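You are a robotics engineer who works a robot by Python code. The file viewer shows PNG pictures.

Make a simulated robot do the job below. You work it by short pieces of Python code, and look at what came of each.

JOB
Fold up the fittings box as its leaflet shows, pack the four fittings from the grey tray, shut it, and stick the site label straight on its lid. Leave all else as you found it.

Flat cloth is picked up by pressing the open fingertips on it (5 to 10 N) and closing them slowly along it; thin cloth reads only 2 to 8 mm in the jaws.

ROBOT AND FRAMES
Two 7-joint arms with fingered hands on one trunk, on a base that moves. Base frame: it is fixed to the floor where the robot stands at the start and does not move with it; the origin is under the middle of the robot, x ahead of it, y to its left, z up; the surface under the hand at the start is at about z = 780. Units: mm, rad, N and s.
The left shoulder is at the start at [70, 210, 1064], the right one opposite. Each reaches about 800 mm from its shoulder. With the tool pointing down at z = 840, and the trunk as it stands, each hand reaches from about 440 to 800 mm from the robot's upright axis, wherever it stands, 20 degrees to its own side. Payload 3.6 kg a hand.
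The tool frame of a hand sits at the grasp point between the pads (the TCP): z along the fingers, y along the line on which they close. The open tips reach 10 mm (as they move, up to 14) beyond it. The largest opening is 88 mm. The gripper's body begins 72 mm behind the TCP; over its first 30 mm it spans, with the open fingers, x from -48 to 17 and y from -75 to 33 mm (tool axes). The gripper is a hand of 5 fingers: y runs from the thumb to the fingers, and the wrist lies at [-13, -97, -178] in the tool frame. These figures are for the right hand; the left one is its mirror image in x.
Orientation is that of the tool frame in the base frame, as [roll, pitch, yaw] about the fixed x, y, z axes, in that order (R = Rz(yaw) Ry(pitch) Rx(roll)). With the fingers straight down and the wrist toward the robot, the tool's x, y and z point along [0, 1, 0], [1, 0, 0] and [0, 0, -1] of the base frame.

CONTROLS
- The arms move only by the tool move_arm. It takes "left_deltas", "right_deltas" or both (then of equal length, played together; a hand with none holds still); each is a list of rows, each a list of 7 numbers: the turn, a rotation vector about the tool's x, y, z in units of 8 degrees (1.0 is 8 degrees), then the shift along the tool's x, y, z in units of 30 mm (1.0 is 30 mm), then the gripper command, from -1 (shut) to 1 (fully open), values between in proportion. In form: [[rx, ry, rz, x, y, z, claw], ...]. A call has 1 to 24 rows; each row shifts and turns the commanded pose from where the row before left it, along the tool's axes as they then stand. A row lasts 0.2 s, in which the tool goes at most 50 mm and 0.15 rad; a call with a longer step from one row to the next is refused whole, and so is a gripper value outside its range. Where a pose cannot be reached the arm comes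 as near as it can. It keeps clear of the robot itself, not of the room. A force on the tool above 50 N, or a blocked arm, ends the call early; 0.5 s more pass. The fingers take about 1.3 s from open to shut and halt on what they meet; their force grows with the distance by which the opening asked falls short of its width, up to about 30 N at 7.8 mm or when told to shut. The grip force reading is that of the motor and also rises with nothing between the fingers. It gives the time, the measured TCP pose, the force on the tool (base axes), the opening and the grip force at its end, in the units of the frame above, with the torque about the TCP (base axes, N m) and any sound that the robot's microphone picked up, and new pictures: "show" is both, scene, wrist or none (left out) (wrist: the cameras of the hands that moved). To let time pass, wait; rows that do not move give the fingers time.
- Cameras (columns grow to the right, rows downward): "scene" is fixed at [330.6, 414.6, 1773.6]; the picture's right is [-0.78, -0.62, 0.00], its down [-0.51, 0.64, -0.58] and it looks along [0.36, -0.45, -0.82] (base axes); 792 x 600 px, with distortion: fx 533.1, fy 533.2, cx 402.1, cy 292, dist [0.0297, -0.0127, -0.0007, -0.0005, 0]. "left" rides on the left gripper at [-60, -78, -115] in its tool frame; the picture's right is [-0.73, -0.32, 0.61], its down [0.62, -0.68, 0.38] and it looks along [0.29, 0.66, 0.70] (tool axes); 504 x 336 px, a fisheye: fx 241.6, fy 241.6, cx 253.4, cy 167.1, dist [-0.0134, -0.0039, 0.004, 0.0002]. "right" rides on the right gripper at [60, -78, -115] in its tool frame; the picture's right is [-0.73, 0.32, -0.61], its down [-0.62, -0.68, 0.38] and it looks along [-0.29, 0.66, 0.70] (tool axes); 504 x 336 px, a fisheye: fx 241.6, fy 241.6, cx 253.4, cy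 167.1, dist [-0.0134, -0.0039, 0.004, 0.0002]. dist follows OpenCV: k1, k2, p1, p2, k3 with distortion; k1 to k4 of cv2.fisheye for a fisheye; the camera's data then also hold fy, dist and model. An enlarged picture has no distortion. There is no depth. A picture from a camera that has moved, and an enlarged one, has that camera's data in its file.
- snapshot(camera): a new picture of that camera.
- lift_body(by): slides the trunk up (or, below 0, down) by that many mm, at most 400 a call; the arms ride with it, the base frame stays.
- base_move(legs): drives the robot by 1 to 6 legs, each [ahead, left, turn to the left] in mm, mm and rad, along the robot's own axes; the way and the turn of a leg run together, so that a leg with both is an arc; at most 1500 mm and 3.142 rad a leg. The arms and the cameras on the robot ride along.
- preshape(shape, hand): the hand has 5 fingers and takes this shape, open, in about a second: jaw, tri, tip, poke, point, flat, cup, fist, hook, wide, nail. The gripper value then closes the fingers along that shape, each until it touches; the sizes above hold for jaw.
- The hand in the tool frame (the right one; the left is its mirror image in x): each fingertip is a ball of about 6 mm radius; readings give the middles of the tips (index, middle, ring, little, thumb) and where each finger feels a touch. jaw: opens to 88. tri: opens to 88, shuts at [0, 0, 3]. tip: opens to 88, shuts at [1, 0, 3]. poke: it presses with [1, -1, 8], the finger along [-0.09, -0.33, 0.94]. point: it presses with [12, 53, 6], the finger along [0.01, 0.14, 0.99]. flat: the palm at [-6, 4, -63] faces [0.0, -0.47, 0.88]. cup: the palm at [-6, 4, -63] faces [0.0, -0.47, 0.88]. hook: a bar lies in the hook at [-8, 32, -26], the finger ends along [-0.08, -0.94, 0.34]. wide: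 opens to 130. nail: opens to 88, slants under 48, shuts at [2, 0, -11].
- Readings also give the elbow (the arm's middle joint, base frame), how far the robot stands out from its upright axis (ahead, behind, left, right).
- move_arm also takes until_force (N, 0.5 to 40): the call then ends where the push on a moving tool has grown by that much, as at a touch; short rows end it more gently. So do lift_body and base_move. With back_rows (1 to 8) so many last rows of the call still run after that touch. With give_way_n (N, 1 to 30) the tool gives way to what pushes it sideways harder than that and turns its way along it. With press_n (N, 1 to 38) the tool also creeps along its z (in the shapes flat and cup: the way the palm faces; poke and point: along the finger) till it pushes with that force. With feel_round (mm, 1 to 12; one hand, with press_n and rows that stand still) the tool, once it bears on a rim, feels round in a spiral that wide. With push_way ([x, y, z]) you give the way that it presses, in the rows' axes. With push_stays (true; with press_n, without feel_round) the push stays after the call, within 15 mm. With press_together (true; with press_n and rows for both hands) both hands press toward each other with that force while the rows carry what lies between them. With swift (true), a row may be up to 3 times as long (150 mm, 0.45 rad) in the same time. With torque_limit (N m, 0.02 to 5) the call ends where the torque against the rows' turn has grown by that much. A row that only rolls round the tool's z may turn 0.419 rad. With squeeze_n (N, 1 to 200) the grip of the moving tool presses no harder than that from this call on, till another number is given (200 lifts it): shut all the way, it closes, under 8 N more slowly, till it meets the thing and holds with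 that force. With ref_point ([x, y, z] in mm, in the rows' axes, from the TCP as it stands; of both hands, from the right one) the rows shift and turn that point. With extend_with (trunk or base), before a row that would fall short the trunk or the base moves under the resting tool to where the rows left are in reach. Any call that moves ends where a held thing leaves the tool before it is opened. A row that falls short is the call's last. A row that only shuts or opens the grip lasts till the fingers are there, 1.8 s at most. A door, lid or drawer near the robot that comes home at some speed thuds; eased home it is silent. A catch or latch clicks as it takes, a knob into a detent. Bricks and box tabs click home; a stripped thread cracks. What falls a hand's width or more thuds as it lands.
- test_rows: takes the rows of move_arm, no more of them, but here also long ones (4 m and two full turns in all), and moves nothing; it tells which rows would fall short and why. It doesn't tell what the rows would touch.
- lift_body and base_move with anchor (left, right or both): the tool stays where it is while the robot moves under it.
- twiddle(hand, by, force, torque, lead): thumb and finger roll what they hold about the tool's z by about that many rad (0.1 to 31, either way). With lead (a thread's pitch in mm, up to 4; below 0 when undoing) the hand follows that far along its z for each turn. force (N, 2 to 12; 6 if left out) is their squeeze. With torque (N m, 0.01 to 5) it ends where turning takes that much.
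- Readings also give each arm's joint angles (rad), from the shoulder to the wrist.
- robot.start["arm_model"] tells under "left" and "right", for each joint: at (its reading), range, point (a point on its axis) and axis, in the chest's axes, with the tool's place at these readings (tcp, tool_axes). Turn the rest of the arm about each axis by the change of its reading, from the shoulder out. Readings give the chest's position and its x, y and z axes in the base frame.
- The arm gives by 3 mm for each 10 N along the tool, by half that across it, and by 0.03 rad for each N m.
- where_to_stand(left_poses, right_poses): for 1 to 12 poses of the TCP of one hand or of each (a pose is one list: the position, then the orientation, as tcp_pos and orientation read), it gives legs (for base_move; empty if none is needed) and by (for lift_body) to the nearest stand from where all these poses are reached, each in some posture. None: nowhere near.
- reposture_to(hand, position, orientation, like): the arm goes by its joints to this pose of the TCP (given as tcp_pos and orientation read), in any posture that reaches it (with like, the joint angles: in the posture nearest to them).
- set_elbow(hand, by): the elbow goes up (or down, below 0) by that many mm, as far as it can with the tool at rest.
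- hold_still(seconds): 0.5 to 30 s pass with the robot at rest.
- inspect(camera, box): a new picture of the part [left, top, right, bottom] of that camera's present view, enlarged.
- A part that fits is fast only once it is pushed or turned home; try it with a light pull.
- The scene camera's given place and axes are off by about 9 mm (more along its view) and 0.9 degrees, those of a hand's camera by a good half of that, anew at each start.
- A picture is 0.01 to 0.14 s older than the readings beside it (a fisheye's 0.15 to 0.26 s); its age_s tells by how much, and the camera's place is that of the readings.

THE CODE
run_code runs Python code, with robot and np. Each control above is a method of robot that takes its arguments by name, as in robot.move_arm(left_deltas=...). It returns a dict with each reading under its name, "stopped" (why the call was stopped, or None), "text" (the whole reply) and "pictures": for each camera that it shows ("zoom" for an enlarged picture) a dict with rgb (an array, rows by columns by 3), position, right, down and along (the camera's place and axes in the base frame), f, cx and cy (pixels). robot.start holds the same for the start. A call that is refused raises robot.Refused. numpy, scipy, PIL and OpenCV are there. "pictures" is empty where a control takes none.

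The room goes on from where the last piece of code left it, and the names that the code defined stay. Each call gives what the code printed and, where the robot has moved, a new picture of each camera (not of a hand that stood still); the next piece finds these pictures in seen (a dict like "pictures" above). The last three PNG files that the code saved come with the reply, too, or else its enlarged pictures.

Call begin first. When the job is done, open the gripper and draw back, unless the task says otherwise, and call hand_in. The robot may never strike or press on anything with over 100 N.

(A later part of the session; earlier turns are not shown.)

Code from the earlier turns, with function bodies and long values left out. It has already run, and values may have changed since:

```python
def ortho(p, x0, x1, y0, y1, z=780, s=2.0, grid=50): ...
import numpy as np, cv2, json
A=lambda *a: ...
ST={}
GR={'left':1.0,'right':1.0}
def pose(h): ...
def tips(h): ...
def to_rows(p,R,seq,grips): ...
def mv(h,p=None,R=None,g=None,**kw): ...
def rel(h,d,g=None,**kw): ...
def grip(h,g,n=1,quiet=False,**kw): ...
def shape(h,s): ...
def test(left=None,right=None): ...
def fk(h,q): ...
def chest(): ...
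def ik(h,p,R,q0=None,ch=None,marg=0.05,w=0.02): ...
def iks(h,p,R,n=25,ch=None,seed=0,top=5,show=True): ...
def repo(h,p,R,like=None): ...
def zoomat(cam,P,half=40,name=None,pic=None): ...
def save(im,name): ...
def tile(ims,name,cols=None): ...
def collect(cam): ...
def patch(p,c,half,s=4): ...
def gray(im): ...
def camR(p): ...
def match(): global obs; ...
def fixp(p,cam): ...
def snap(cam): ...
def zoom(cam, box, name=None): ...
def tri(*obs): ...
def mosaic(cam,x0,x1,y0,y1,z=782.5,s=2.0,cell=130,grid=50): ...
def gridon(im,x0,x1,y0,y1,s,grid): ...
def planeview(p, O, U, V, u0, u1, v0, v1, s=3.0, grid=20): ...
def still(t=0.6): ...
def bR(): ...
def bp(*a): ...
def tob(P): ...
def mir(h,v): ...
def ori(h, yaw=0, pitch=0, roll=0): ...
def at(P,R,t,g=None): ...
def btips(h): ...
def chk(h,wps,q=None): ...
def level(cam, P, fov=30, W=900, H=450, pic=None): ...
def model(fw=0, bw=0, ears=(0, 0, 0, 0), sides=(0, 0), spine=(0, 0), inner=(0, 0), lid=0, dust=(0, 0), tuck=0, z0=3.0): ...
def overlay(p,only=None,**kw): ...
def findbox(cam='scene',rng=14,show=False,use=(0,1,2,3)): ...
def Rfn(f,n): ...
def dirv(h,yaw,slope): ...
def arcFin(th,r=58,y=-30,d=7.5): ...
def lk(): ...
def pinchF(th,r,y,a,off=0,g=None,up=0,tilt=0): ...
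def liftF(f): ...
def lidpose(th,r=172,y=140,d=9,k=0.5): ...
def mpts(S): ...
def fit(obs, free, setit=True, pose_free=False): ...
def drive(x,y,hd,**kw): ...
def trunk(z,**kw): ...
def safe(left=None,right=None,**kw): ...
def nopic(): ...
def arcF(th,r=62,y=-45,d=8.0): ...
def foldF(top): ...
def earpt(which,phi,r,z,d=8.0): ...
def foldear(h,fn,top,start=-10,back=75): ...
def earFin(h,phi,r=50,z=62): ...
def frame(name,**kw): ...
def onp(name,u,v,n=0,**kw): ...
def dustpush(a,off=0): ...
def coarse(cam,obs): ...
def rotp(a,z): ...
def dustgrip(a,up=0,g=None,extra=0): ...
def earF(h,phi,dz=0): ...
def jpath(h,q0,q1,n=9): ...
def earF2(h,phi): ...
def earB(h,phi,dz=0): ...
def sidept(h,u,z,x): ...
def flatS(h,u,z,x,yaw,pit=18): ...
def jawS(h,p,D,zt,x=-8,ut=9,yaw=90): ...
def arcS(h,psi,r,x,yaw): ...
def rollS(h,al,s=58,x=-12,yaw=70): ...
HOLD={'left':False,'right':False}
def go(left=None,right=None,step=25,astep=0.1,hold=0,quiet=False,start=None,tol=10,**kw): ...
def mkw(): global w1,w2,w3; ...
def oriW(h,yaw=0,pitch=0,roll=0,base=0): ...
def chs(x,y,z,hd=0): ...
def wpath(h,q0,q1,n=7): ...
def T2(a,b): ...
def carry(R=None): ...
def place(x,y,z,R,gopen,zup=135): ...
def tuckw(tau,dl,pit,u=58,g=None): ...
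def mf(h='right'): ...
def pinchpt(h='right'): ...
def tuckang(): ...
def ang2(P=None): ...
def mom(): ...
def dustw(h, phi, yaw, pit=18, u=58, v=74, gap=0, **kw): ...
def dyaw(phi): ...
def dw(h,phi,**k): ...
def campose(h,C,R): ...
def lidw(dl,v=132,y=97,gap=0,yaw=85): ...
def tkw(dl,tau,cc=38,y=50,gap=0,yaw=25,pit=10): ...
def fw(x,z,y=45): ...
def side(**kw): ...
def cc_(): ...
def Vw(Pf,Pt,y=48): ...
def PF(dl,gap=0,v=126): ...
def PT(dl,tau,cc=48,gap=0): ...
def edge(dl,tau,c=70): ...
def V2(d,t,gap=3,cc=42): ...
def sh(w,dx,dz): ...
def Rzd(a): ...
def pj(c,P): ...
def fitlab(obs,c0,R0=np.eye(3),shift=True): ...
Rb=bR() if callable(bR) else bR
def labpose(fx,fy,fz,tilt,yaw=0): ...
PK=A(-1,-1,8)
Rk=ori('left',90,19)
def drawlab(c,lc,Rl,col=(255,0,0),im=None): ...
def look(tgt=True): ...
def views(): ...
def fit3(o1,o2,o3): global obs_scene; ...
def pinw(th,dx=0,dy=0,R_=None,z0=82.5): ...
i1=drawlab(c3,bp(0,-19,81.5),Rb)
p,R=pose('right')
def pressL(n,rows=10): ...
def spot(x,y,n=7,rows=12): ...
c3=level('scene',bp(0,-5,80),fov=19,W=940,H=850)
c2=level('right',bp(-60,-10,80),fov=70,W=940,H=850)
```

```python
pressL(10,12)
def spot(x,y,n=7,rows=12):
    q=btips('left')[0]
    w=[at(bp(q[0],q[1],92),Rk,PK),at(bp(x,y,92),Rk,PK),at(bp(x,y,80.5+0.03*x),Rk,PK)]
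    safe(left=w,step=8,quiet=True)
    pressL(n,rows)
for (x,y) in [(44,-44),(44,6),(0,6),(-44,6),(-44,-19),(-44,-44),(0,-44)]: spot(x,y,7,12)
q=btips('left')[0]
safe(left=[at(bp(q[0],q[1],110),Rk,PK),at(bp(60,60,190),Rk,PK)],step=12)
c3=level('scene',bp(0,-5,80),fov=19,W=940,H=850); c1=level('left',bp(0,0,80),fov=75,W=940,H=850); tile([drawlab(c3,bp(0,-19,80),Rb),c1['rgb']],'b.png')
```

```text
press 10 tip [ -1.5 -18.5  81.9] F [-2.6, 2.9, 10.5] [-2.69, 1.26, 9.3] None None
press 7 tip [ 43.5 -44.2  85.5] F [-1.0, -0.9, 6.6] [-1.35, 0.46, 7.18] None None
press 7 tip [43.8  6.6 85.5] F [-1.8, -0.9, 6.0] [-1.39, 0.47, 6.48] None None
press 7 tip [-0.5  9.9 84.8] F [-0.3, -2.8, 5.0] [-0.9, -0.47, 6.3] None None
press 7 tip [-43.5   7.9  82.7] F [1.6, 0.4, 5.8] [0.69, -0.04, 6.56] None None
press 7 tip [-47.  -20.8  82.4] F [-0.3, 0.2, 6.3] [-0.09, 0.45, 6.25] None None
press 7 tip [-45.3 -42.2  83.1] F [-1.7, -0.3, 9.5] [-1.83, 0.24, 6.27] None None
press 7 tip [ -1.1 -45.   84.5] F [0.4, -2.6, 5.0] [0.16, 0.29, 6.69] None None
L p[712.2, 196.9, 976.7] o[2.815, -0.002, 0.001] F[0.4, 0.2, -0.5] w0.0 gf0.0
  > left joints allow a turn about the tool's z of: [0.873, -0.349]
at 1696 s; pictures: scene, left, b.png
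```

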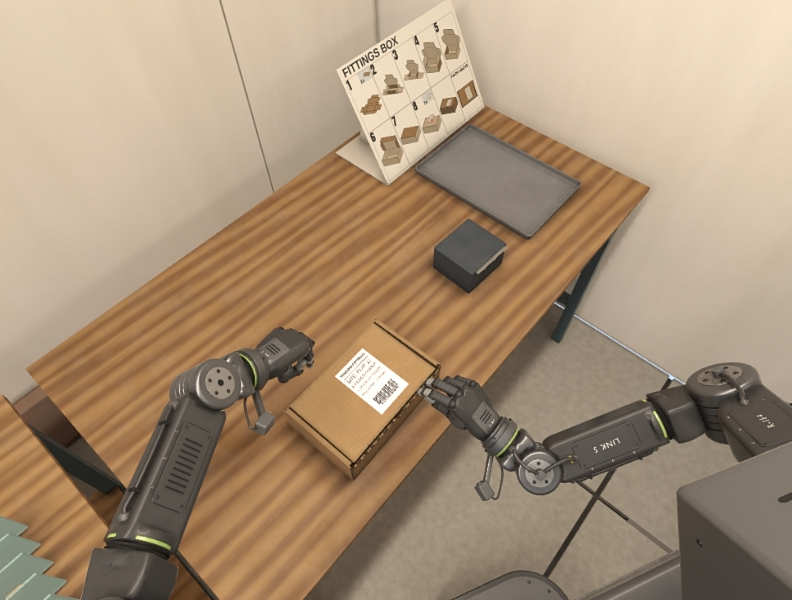

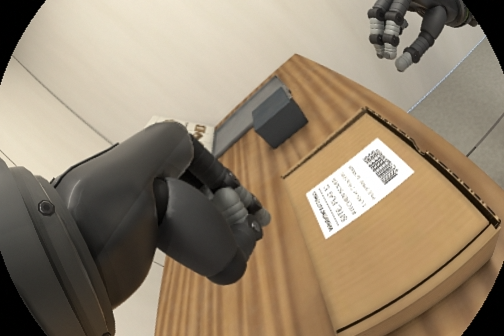

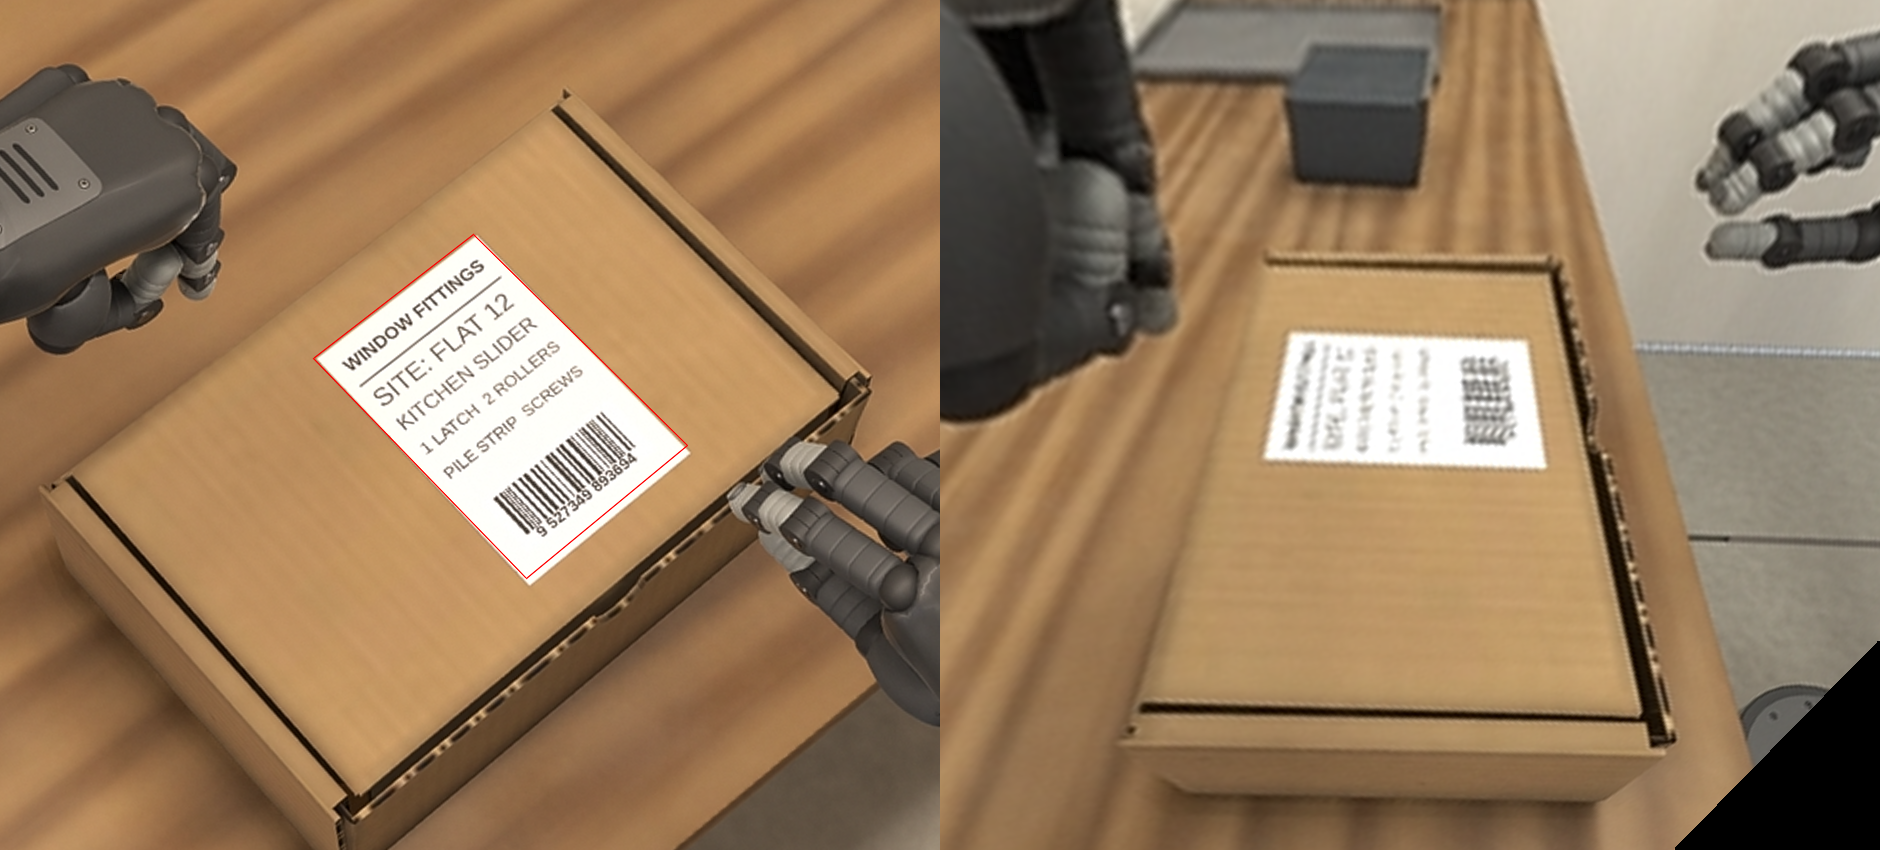

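```python
safe(right=[(A(500,60,1000),oriW('right',0,55))],step=15,astep=0.06)
c3=level('scene',bp(0,0,80),fov=19,W=1500,H=1300)
o=ortho(c3,553,753,-4,276,z=859.5,s=5,grid=1000); save(o if isinstance(o,np.ndarray) else np.array(o),'a.png')
a=level('scene',bp(-80,120,50),fov=8,W=630,H=700); b=level('scene',bp(-80,-120,50),fov=8,W=630,H=700); c=level('left',bp(-70,120,60),fov=30,W=630,H=700)
tile([a['rgb'],b['rgb'],c['rgb']],'b.png')
```

```text
R p[497.9, 58.3, 999.2] o[2.176, -0.002, 1.574] F[0.0, 0.6, -0.9] w10.2 gf0.2
  > right joints allow a turn about the tool's z of: [1.571, -2.094]
at 1698 s; pictures: scene, right, a.png, b.png
```

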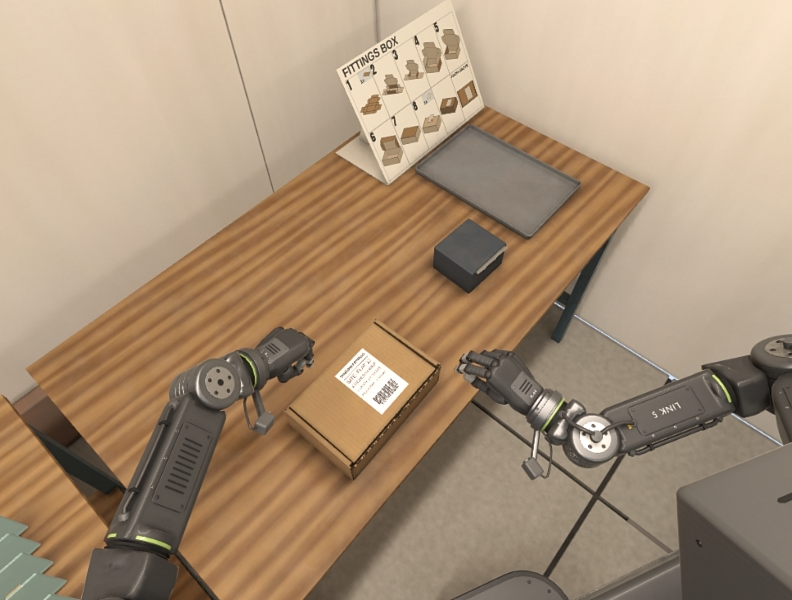

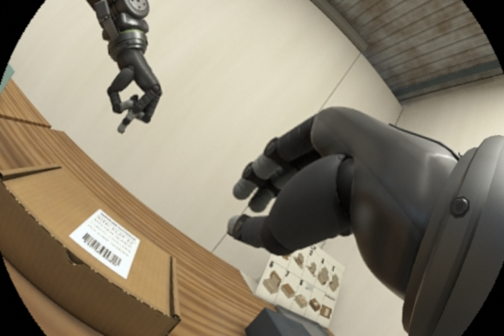

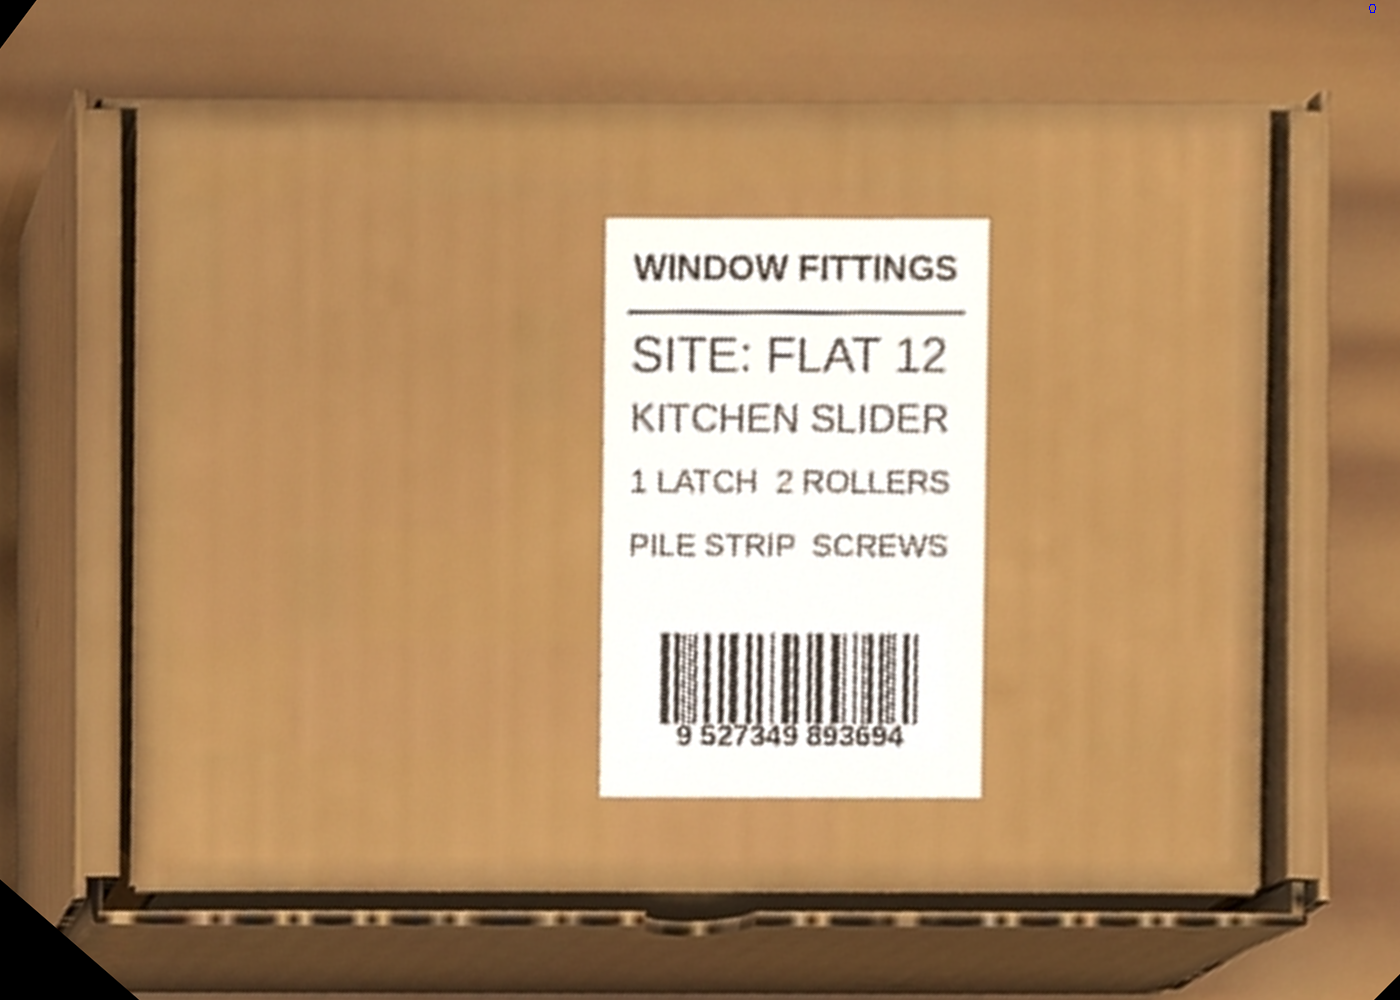

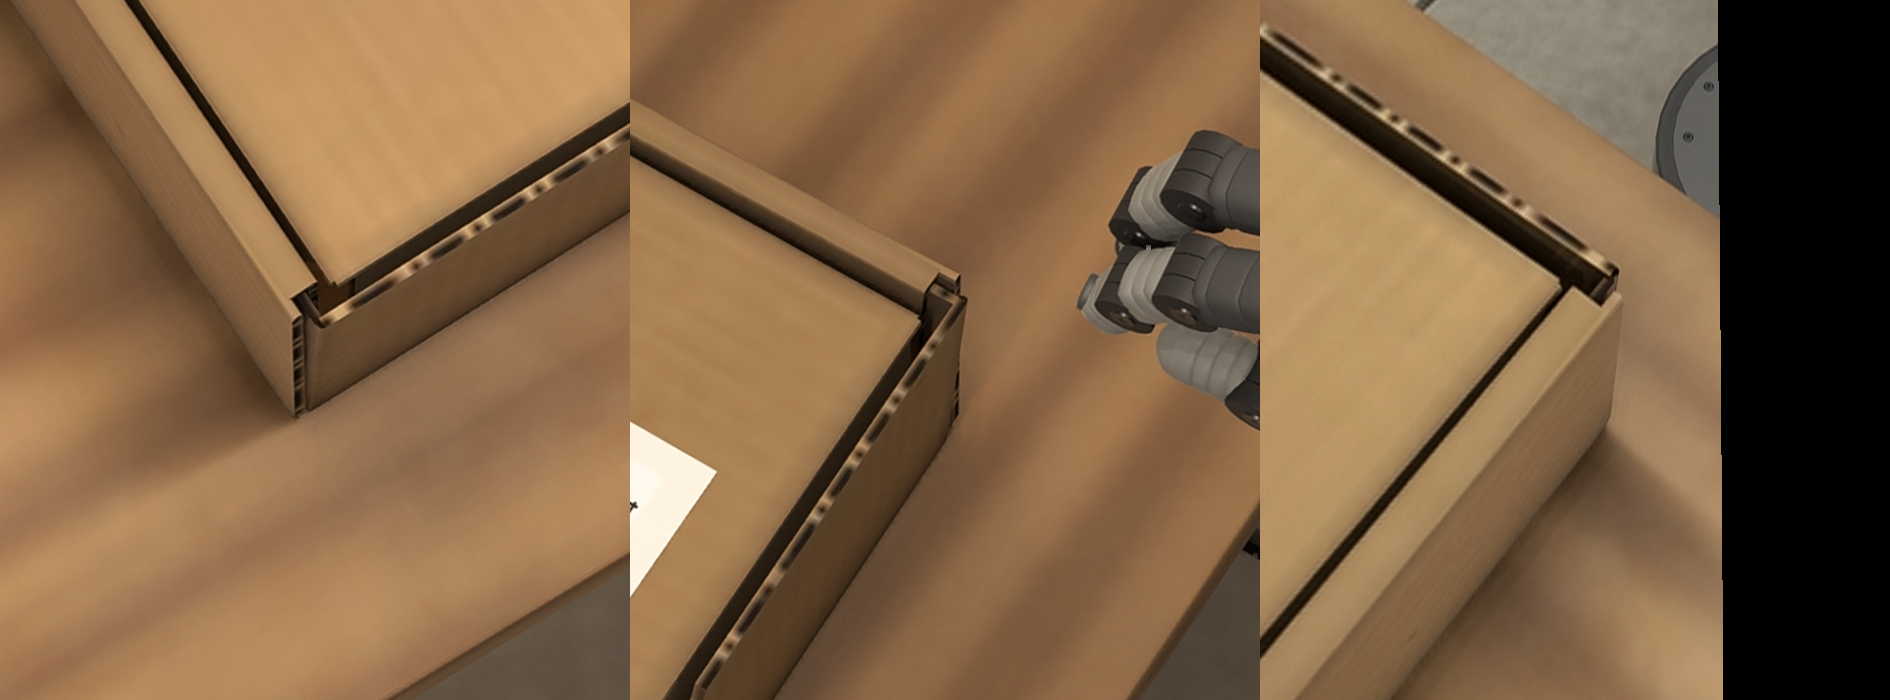

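```python
safe(left=[at(bp(-40,-36,120),Rk,PK),at(bp(-40,-36,80),Rk,PK)],step=10,quiet=True)
pressL(4,8)
d=Rk.T@(Rb@A(0,2,0))/30
r=robot.move_arm(left_deltas=[[0,0,0,*d,GR['left']]]*8,press_n=4); ST.update({k:v for k,v in r.items() if k!='pictures'})
print(btips('left')[0], r['left_force'], r['stopped'])
q=btips('left')[0]
safe(left=[at(bp(q[0],q[1],110),Rk,PK),at(bp(60,80,210),Rk,PK)],step=12)
c3=level('scene',bp(0,0,80),fov=19,W=1500,H=1300)
o2=ortho(c3,553,753,-4,276,z=859.5,s=5,grid=1000); save(np.array(o2),'a.png')
for oo in (o,o2):
    m=(np.array(oo)[...,2]>200).astype(np.uint8); cs,_=cv2.findContours(m,cv2.RETR_EXTERNAL,cv2.CHAIN_APPROX_SIMPLE); print(cv2.minAreaRect(max(cs,key=cv2.contourArea)))
```

```text
press 4 tip [-39.4 -33.2  82.9] F [-0.2, 1.5, 4.4] [-0.52, 1.0, 3.47] None None
[-38.4 -16.4  83.6] [-1.2, -3.1, 5.0] None
L p[714.7, 219.8, 995.5] o[2.811, -0.006, 0.0] F[0.0, 0.5, 0.9] w0.0 gf0.1
  > left joints allow a turn about the tool's z of: [0.873, -0.349]
((793.7420654296875, 507.92645263671875), (381.785400390625, 580.3599853515625), 0.6740369200706482)
((793.7423095703125, 507.90875244140625), (381.785400390625, 580.3246459960938), 0.6740369200706482)
at 1711 s; pictures: scene, left, a.png
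```

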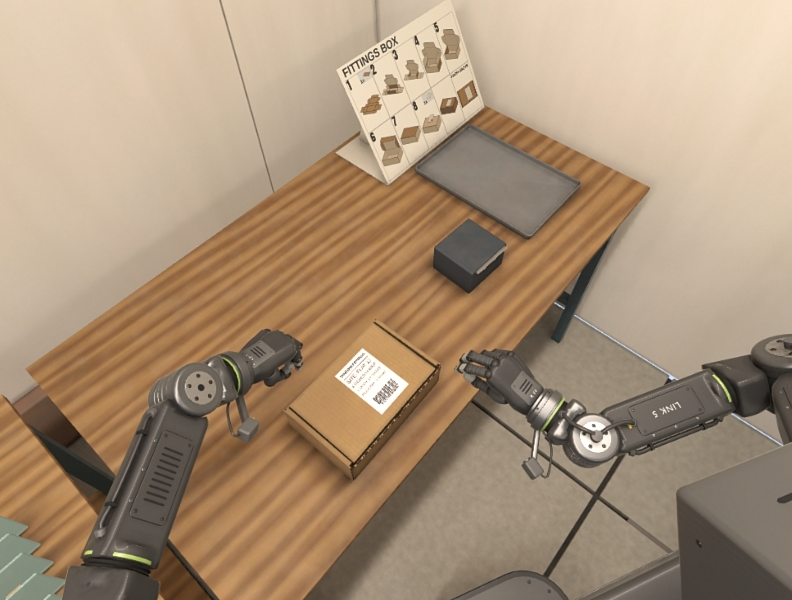

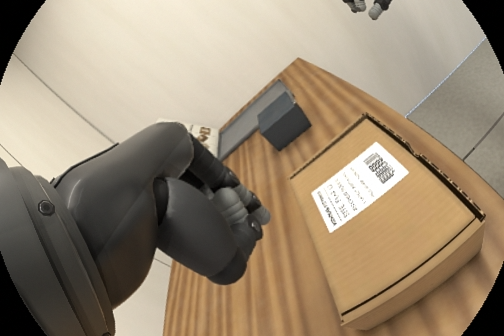

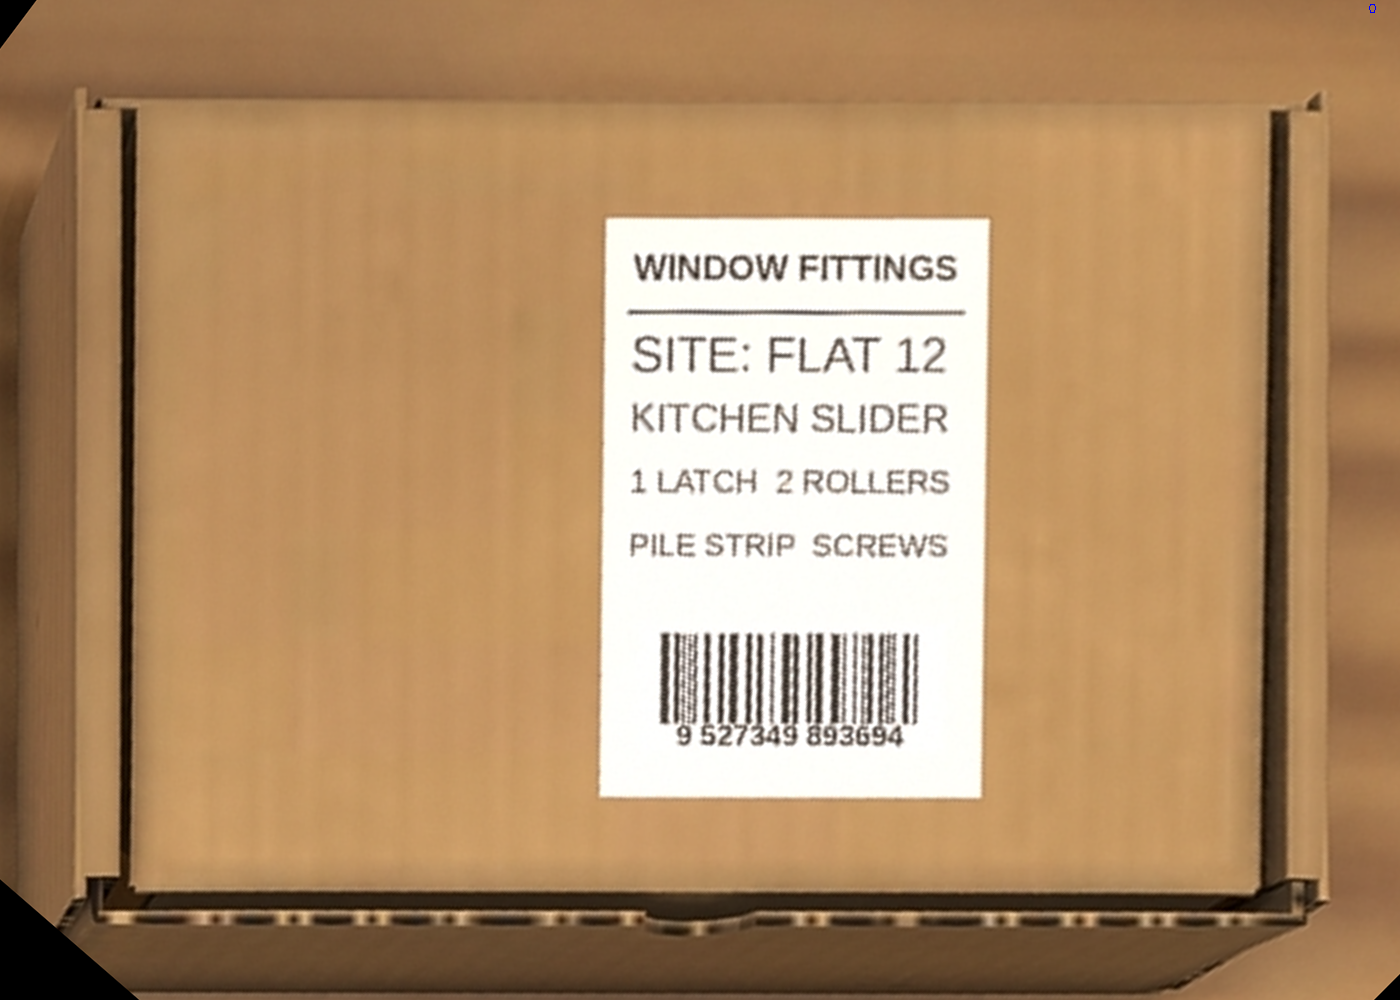

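```python
safe(left=[(A(620,330,1050),ori('left',55,15))],step=25)
shape('left','jaw'); shape('right','jaw')
grip('left',1,2,quiet=True); grip('right',1,2,quiet=True,squeeze_n=200)
drive(0,298,-29)
still(15)
s=snap('scene'); s0=robot.start['pictures']['scene']['rgb']
tile([s0,s['rgb']],'a.png')
c3=level('scene',bp(0,0,80),fov=19,W=1100,H=950); save(c3['rgb'],'b.png')
print(pose('left')[0],pose('right')[0],ST['left_grip_width'],ST['right_grip_width'],ST.get('heard'))
```

```text
L p[619.5, 330.1, 1051.4] o[2.879, 0.002, 0.616] F[-0.4, -0.7, -0.5] w0.0 gf0.0
  > left joints allow a turn about the tool's z of: [1.745, -0.349]
base [-0.3, 296.1, -0.509] None
[ 506.   327.1 1050.1] [ 386.    55.6 1000. ] 87.5 80.2 None
at 1738 s; pictures: scene, right, left, a.png, b.png
```

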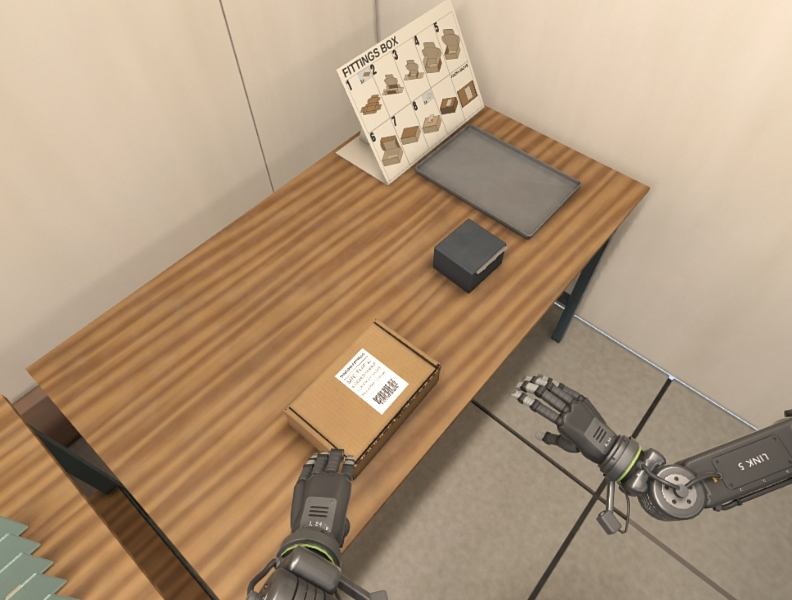

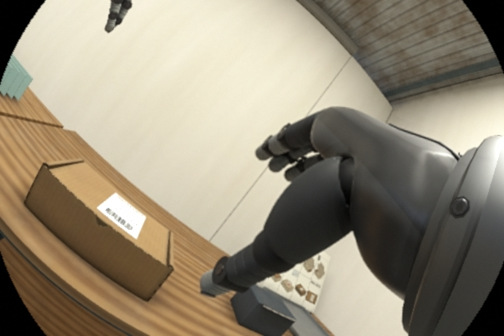

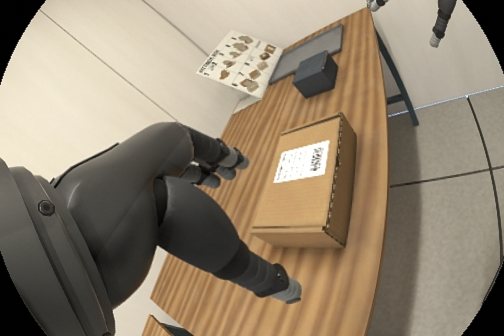

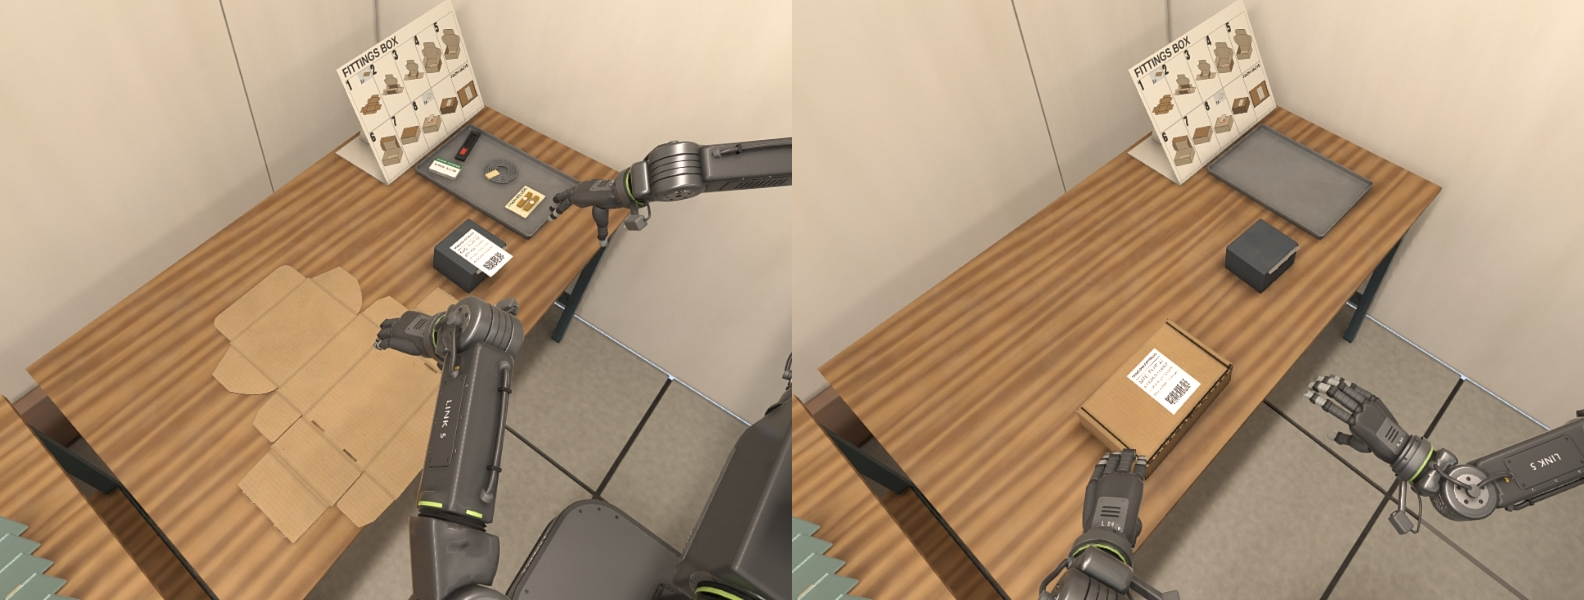

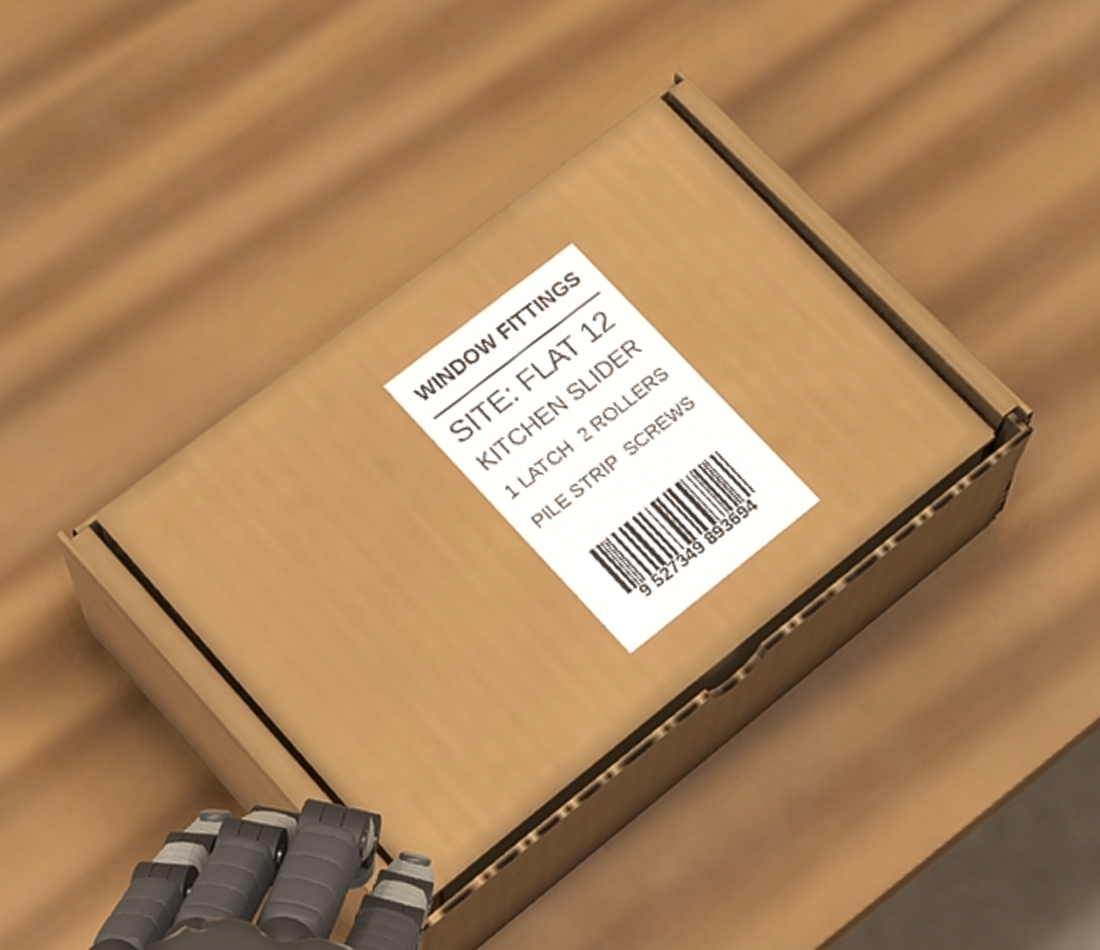

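Request:
hand_in()

```text
Handed in.
```

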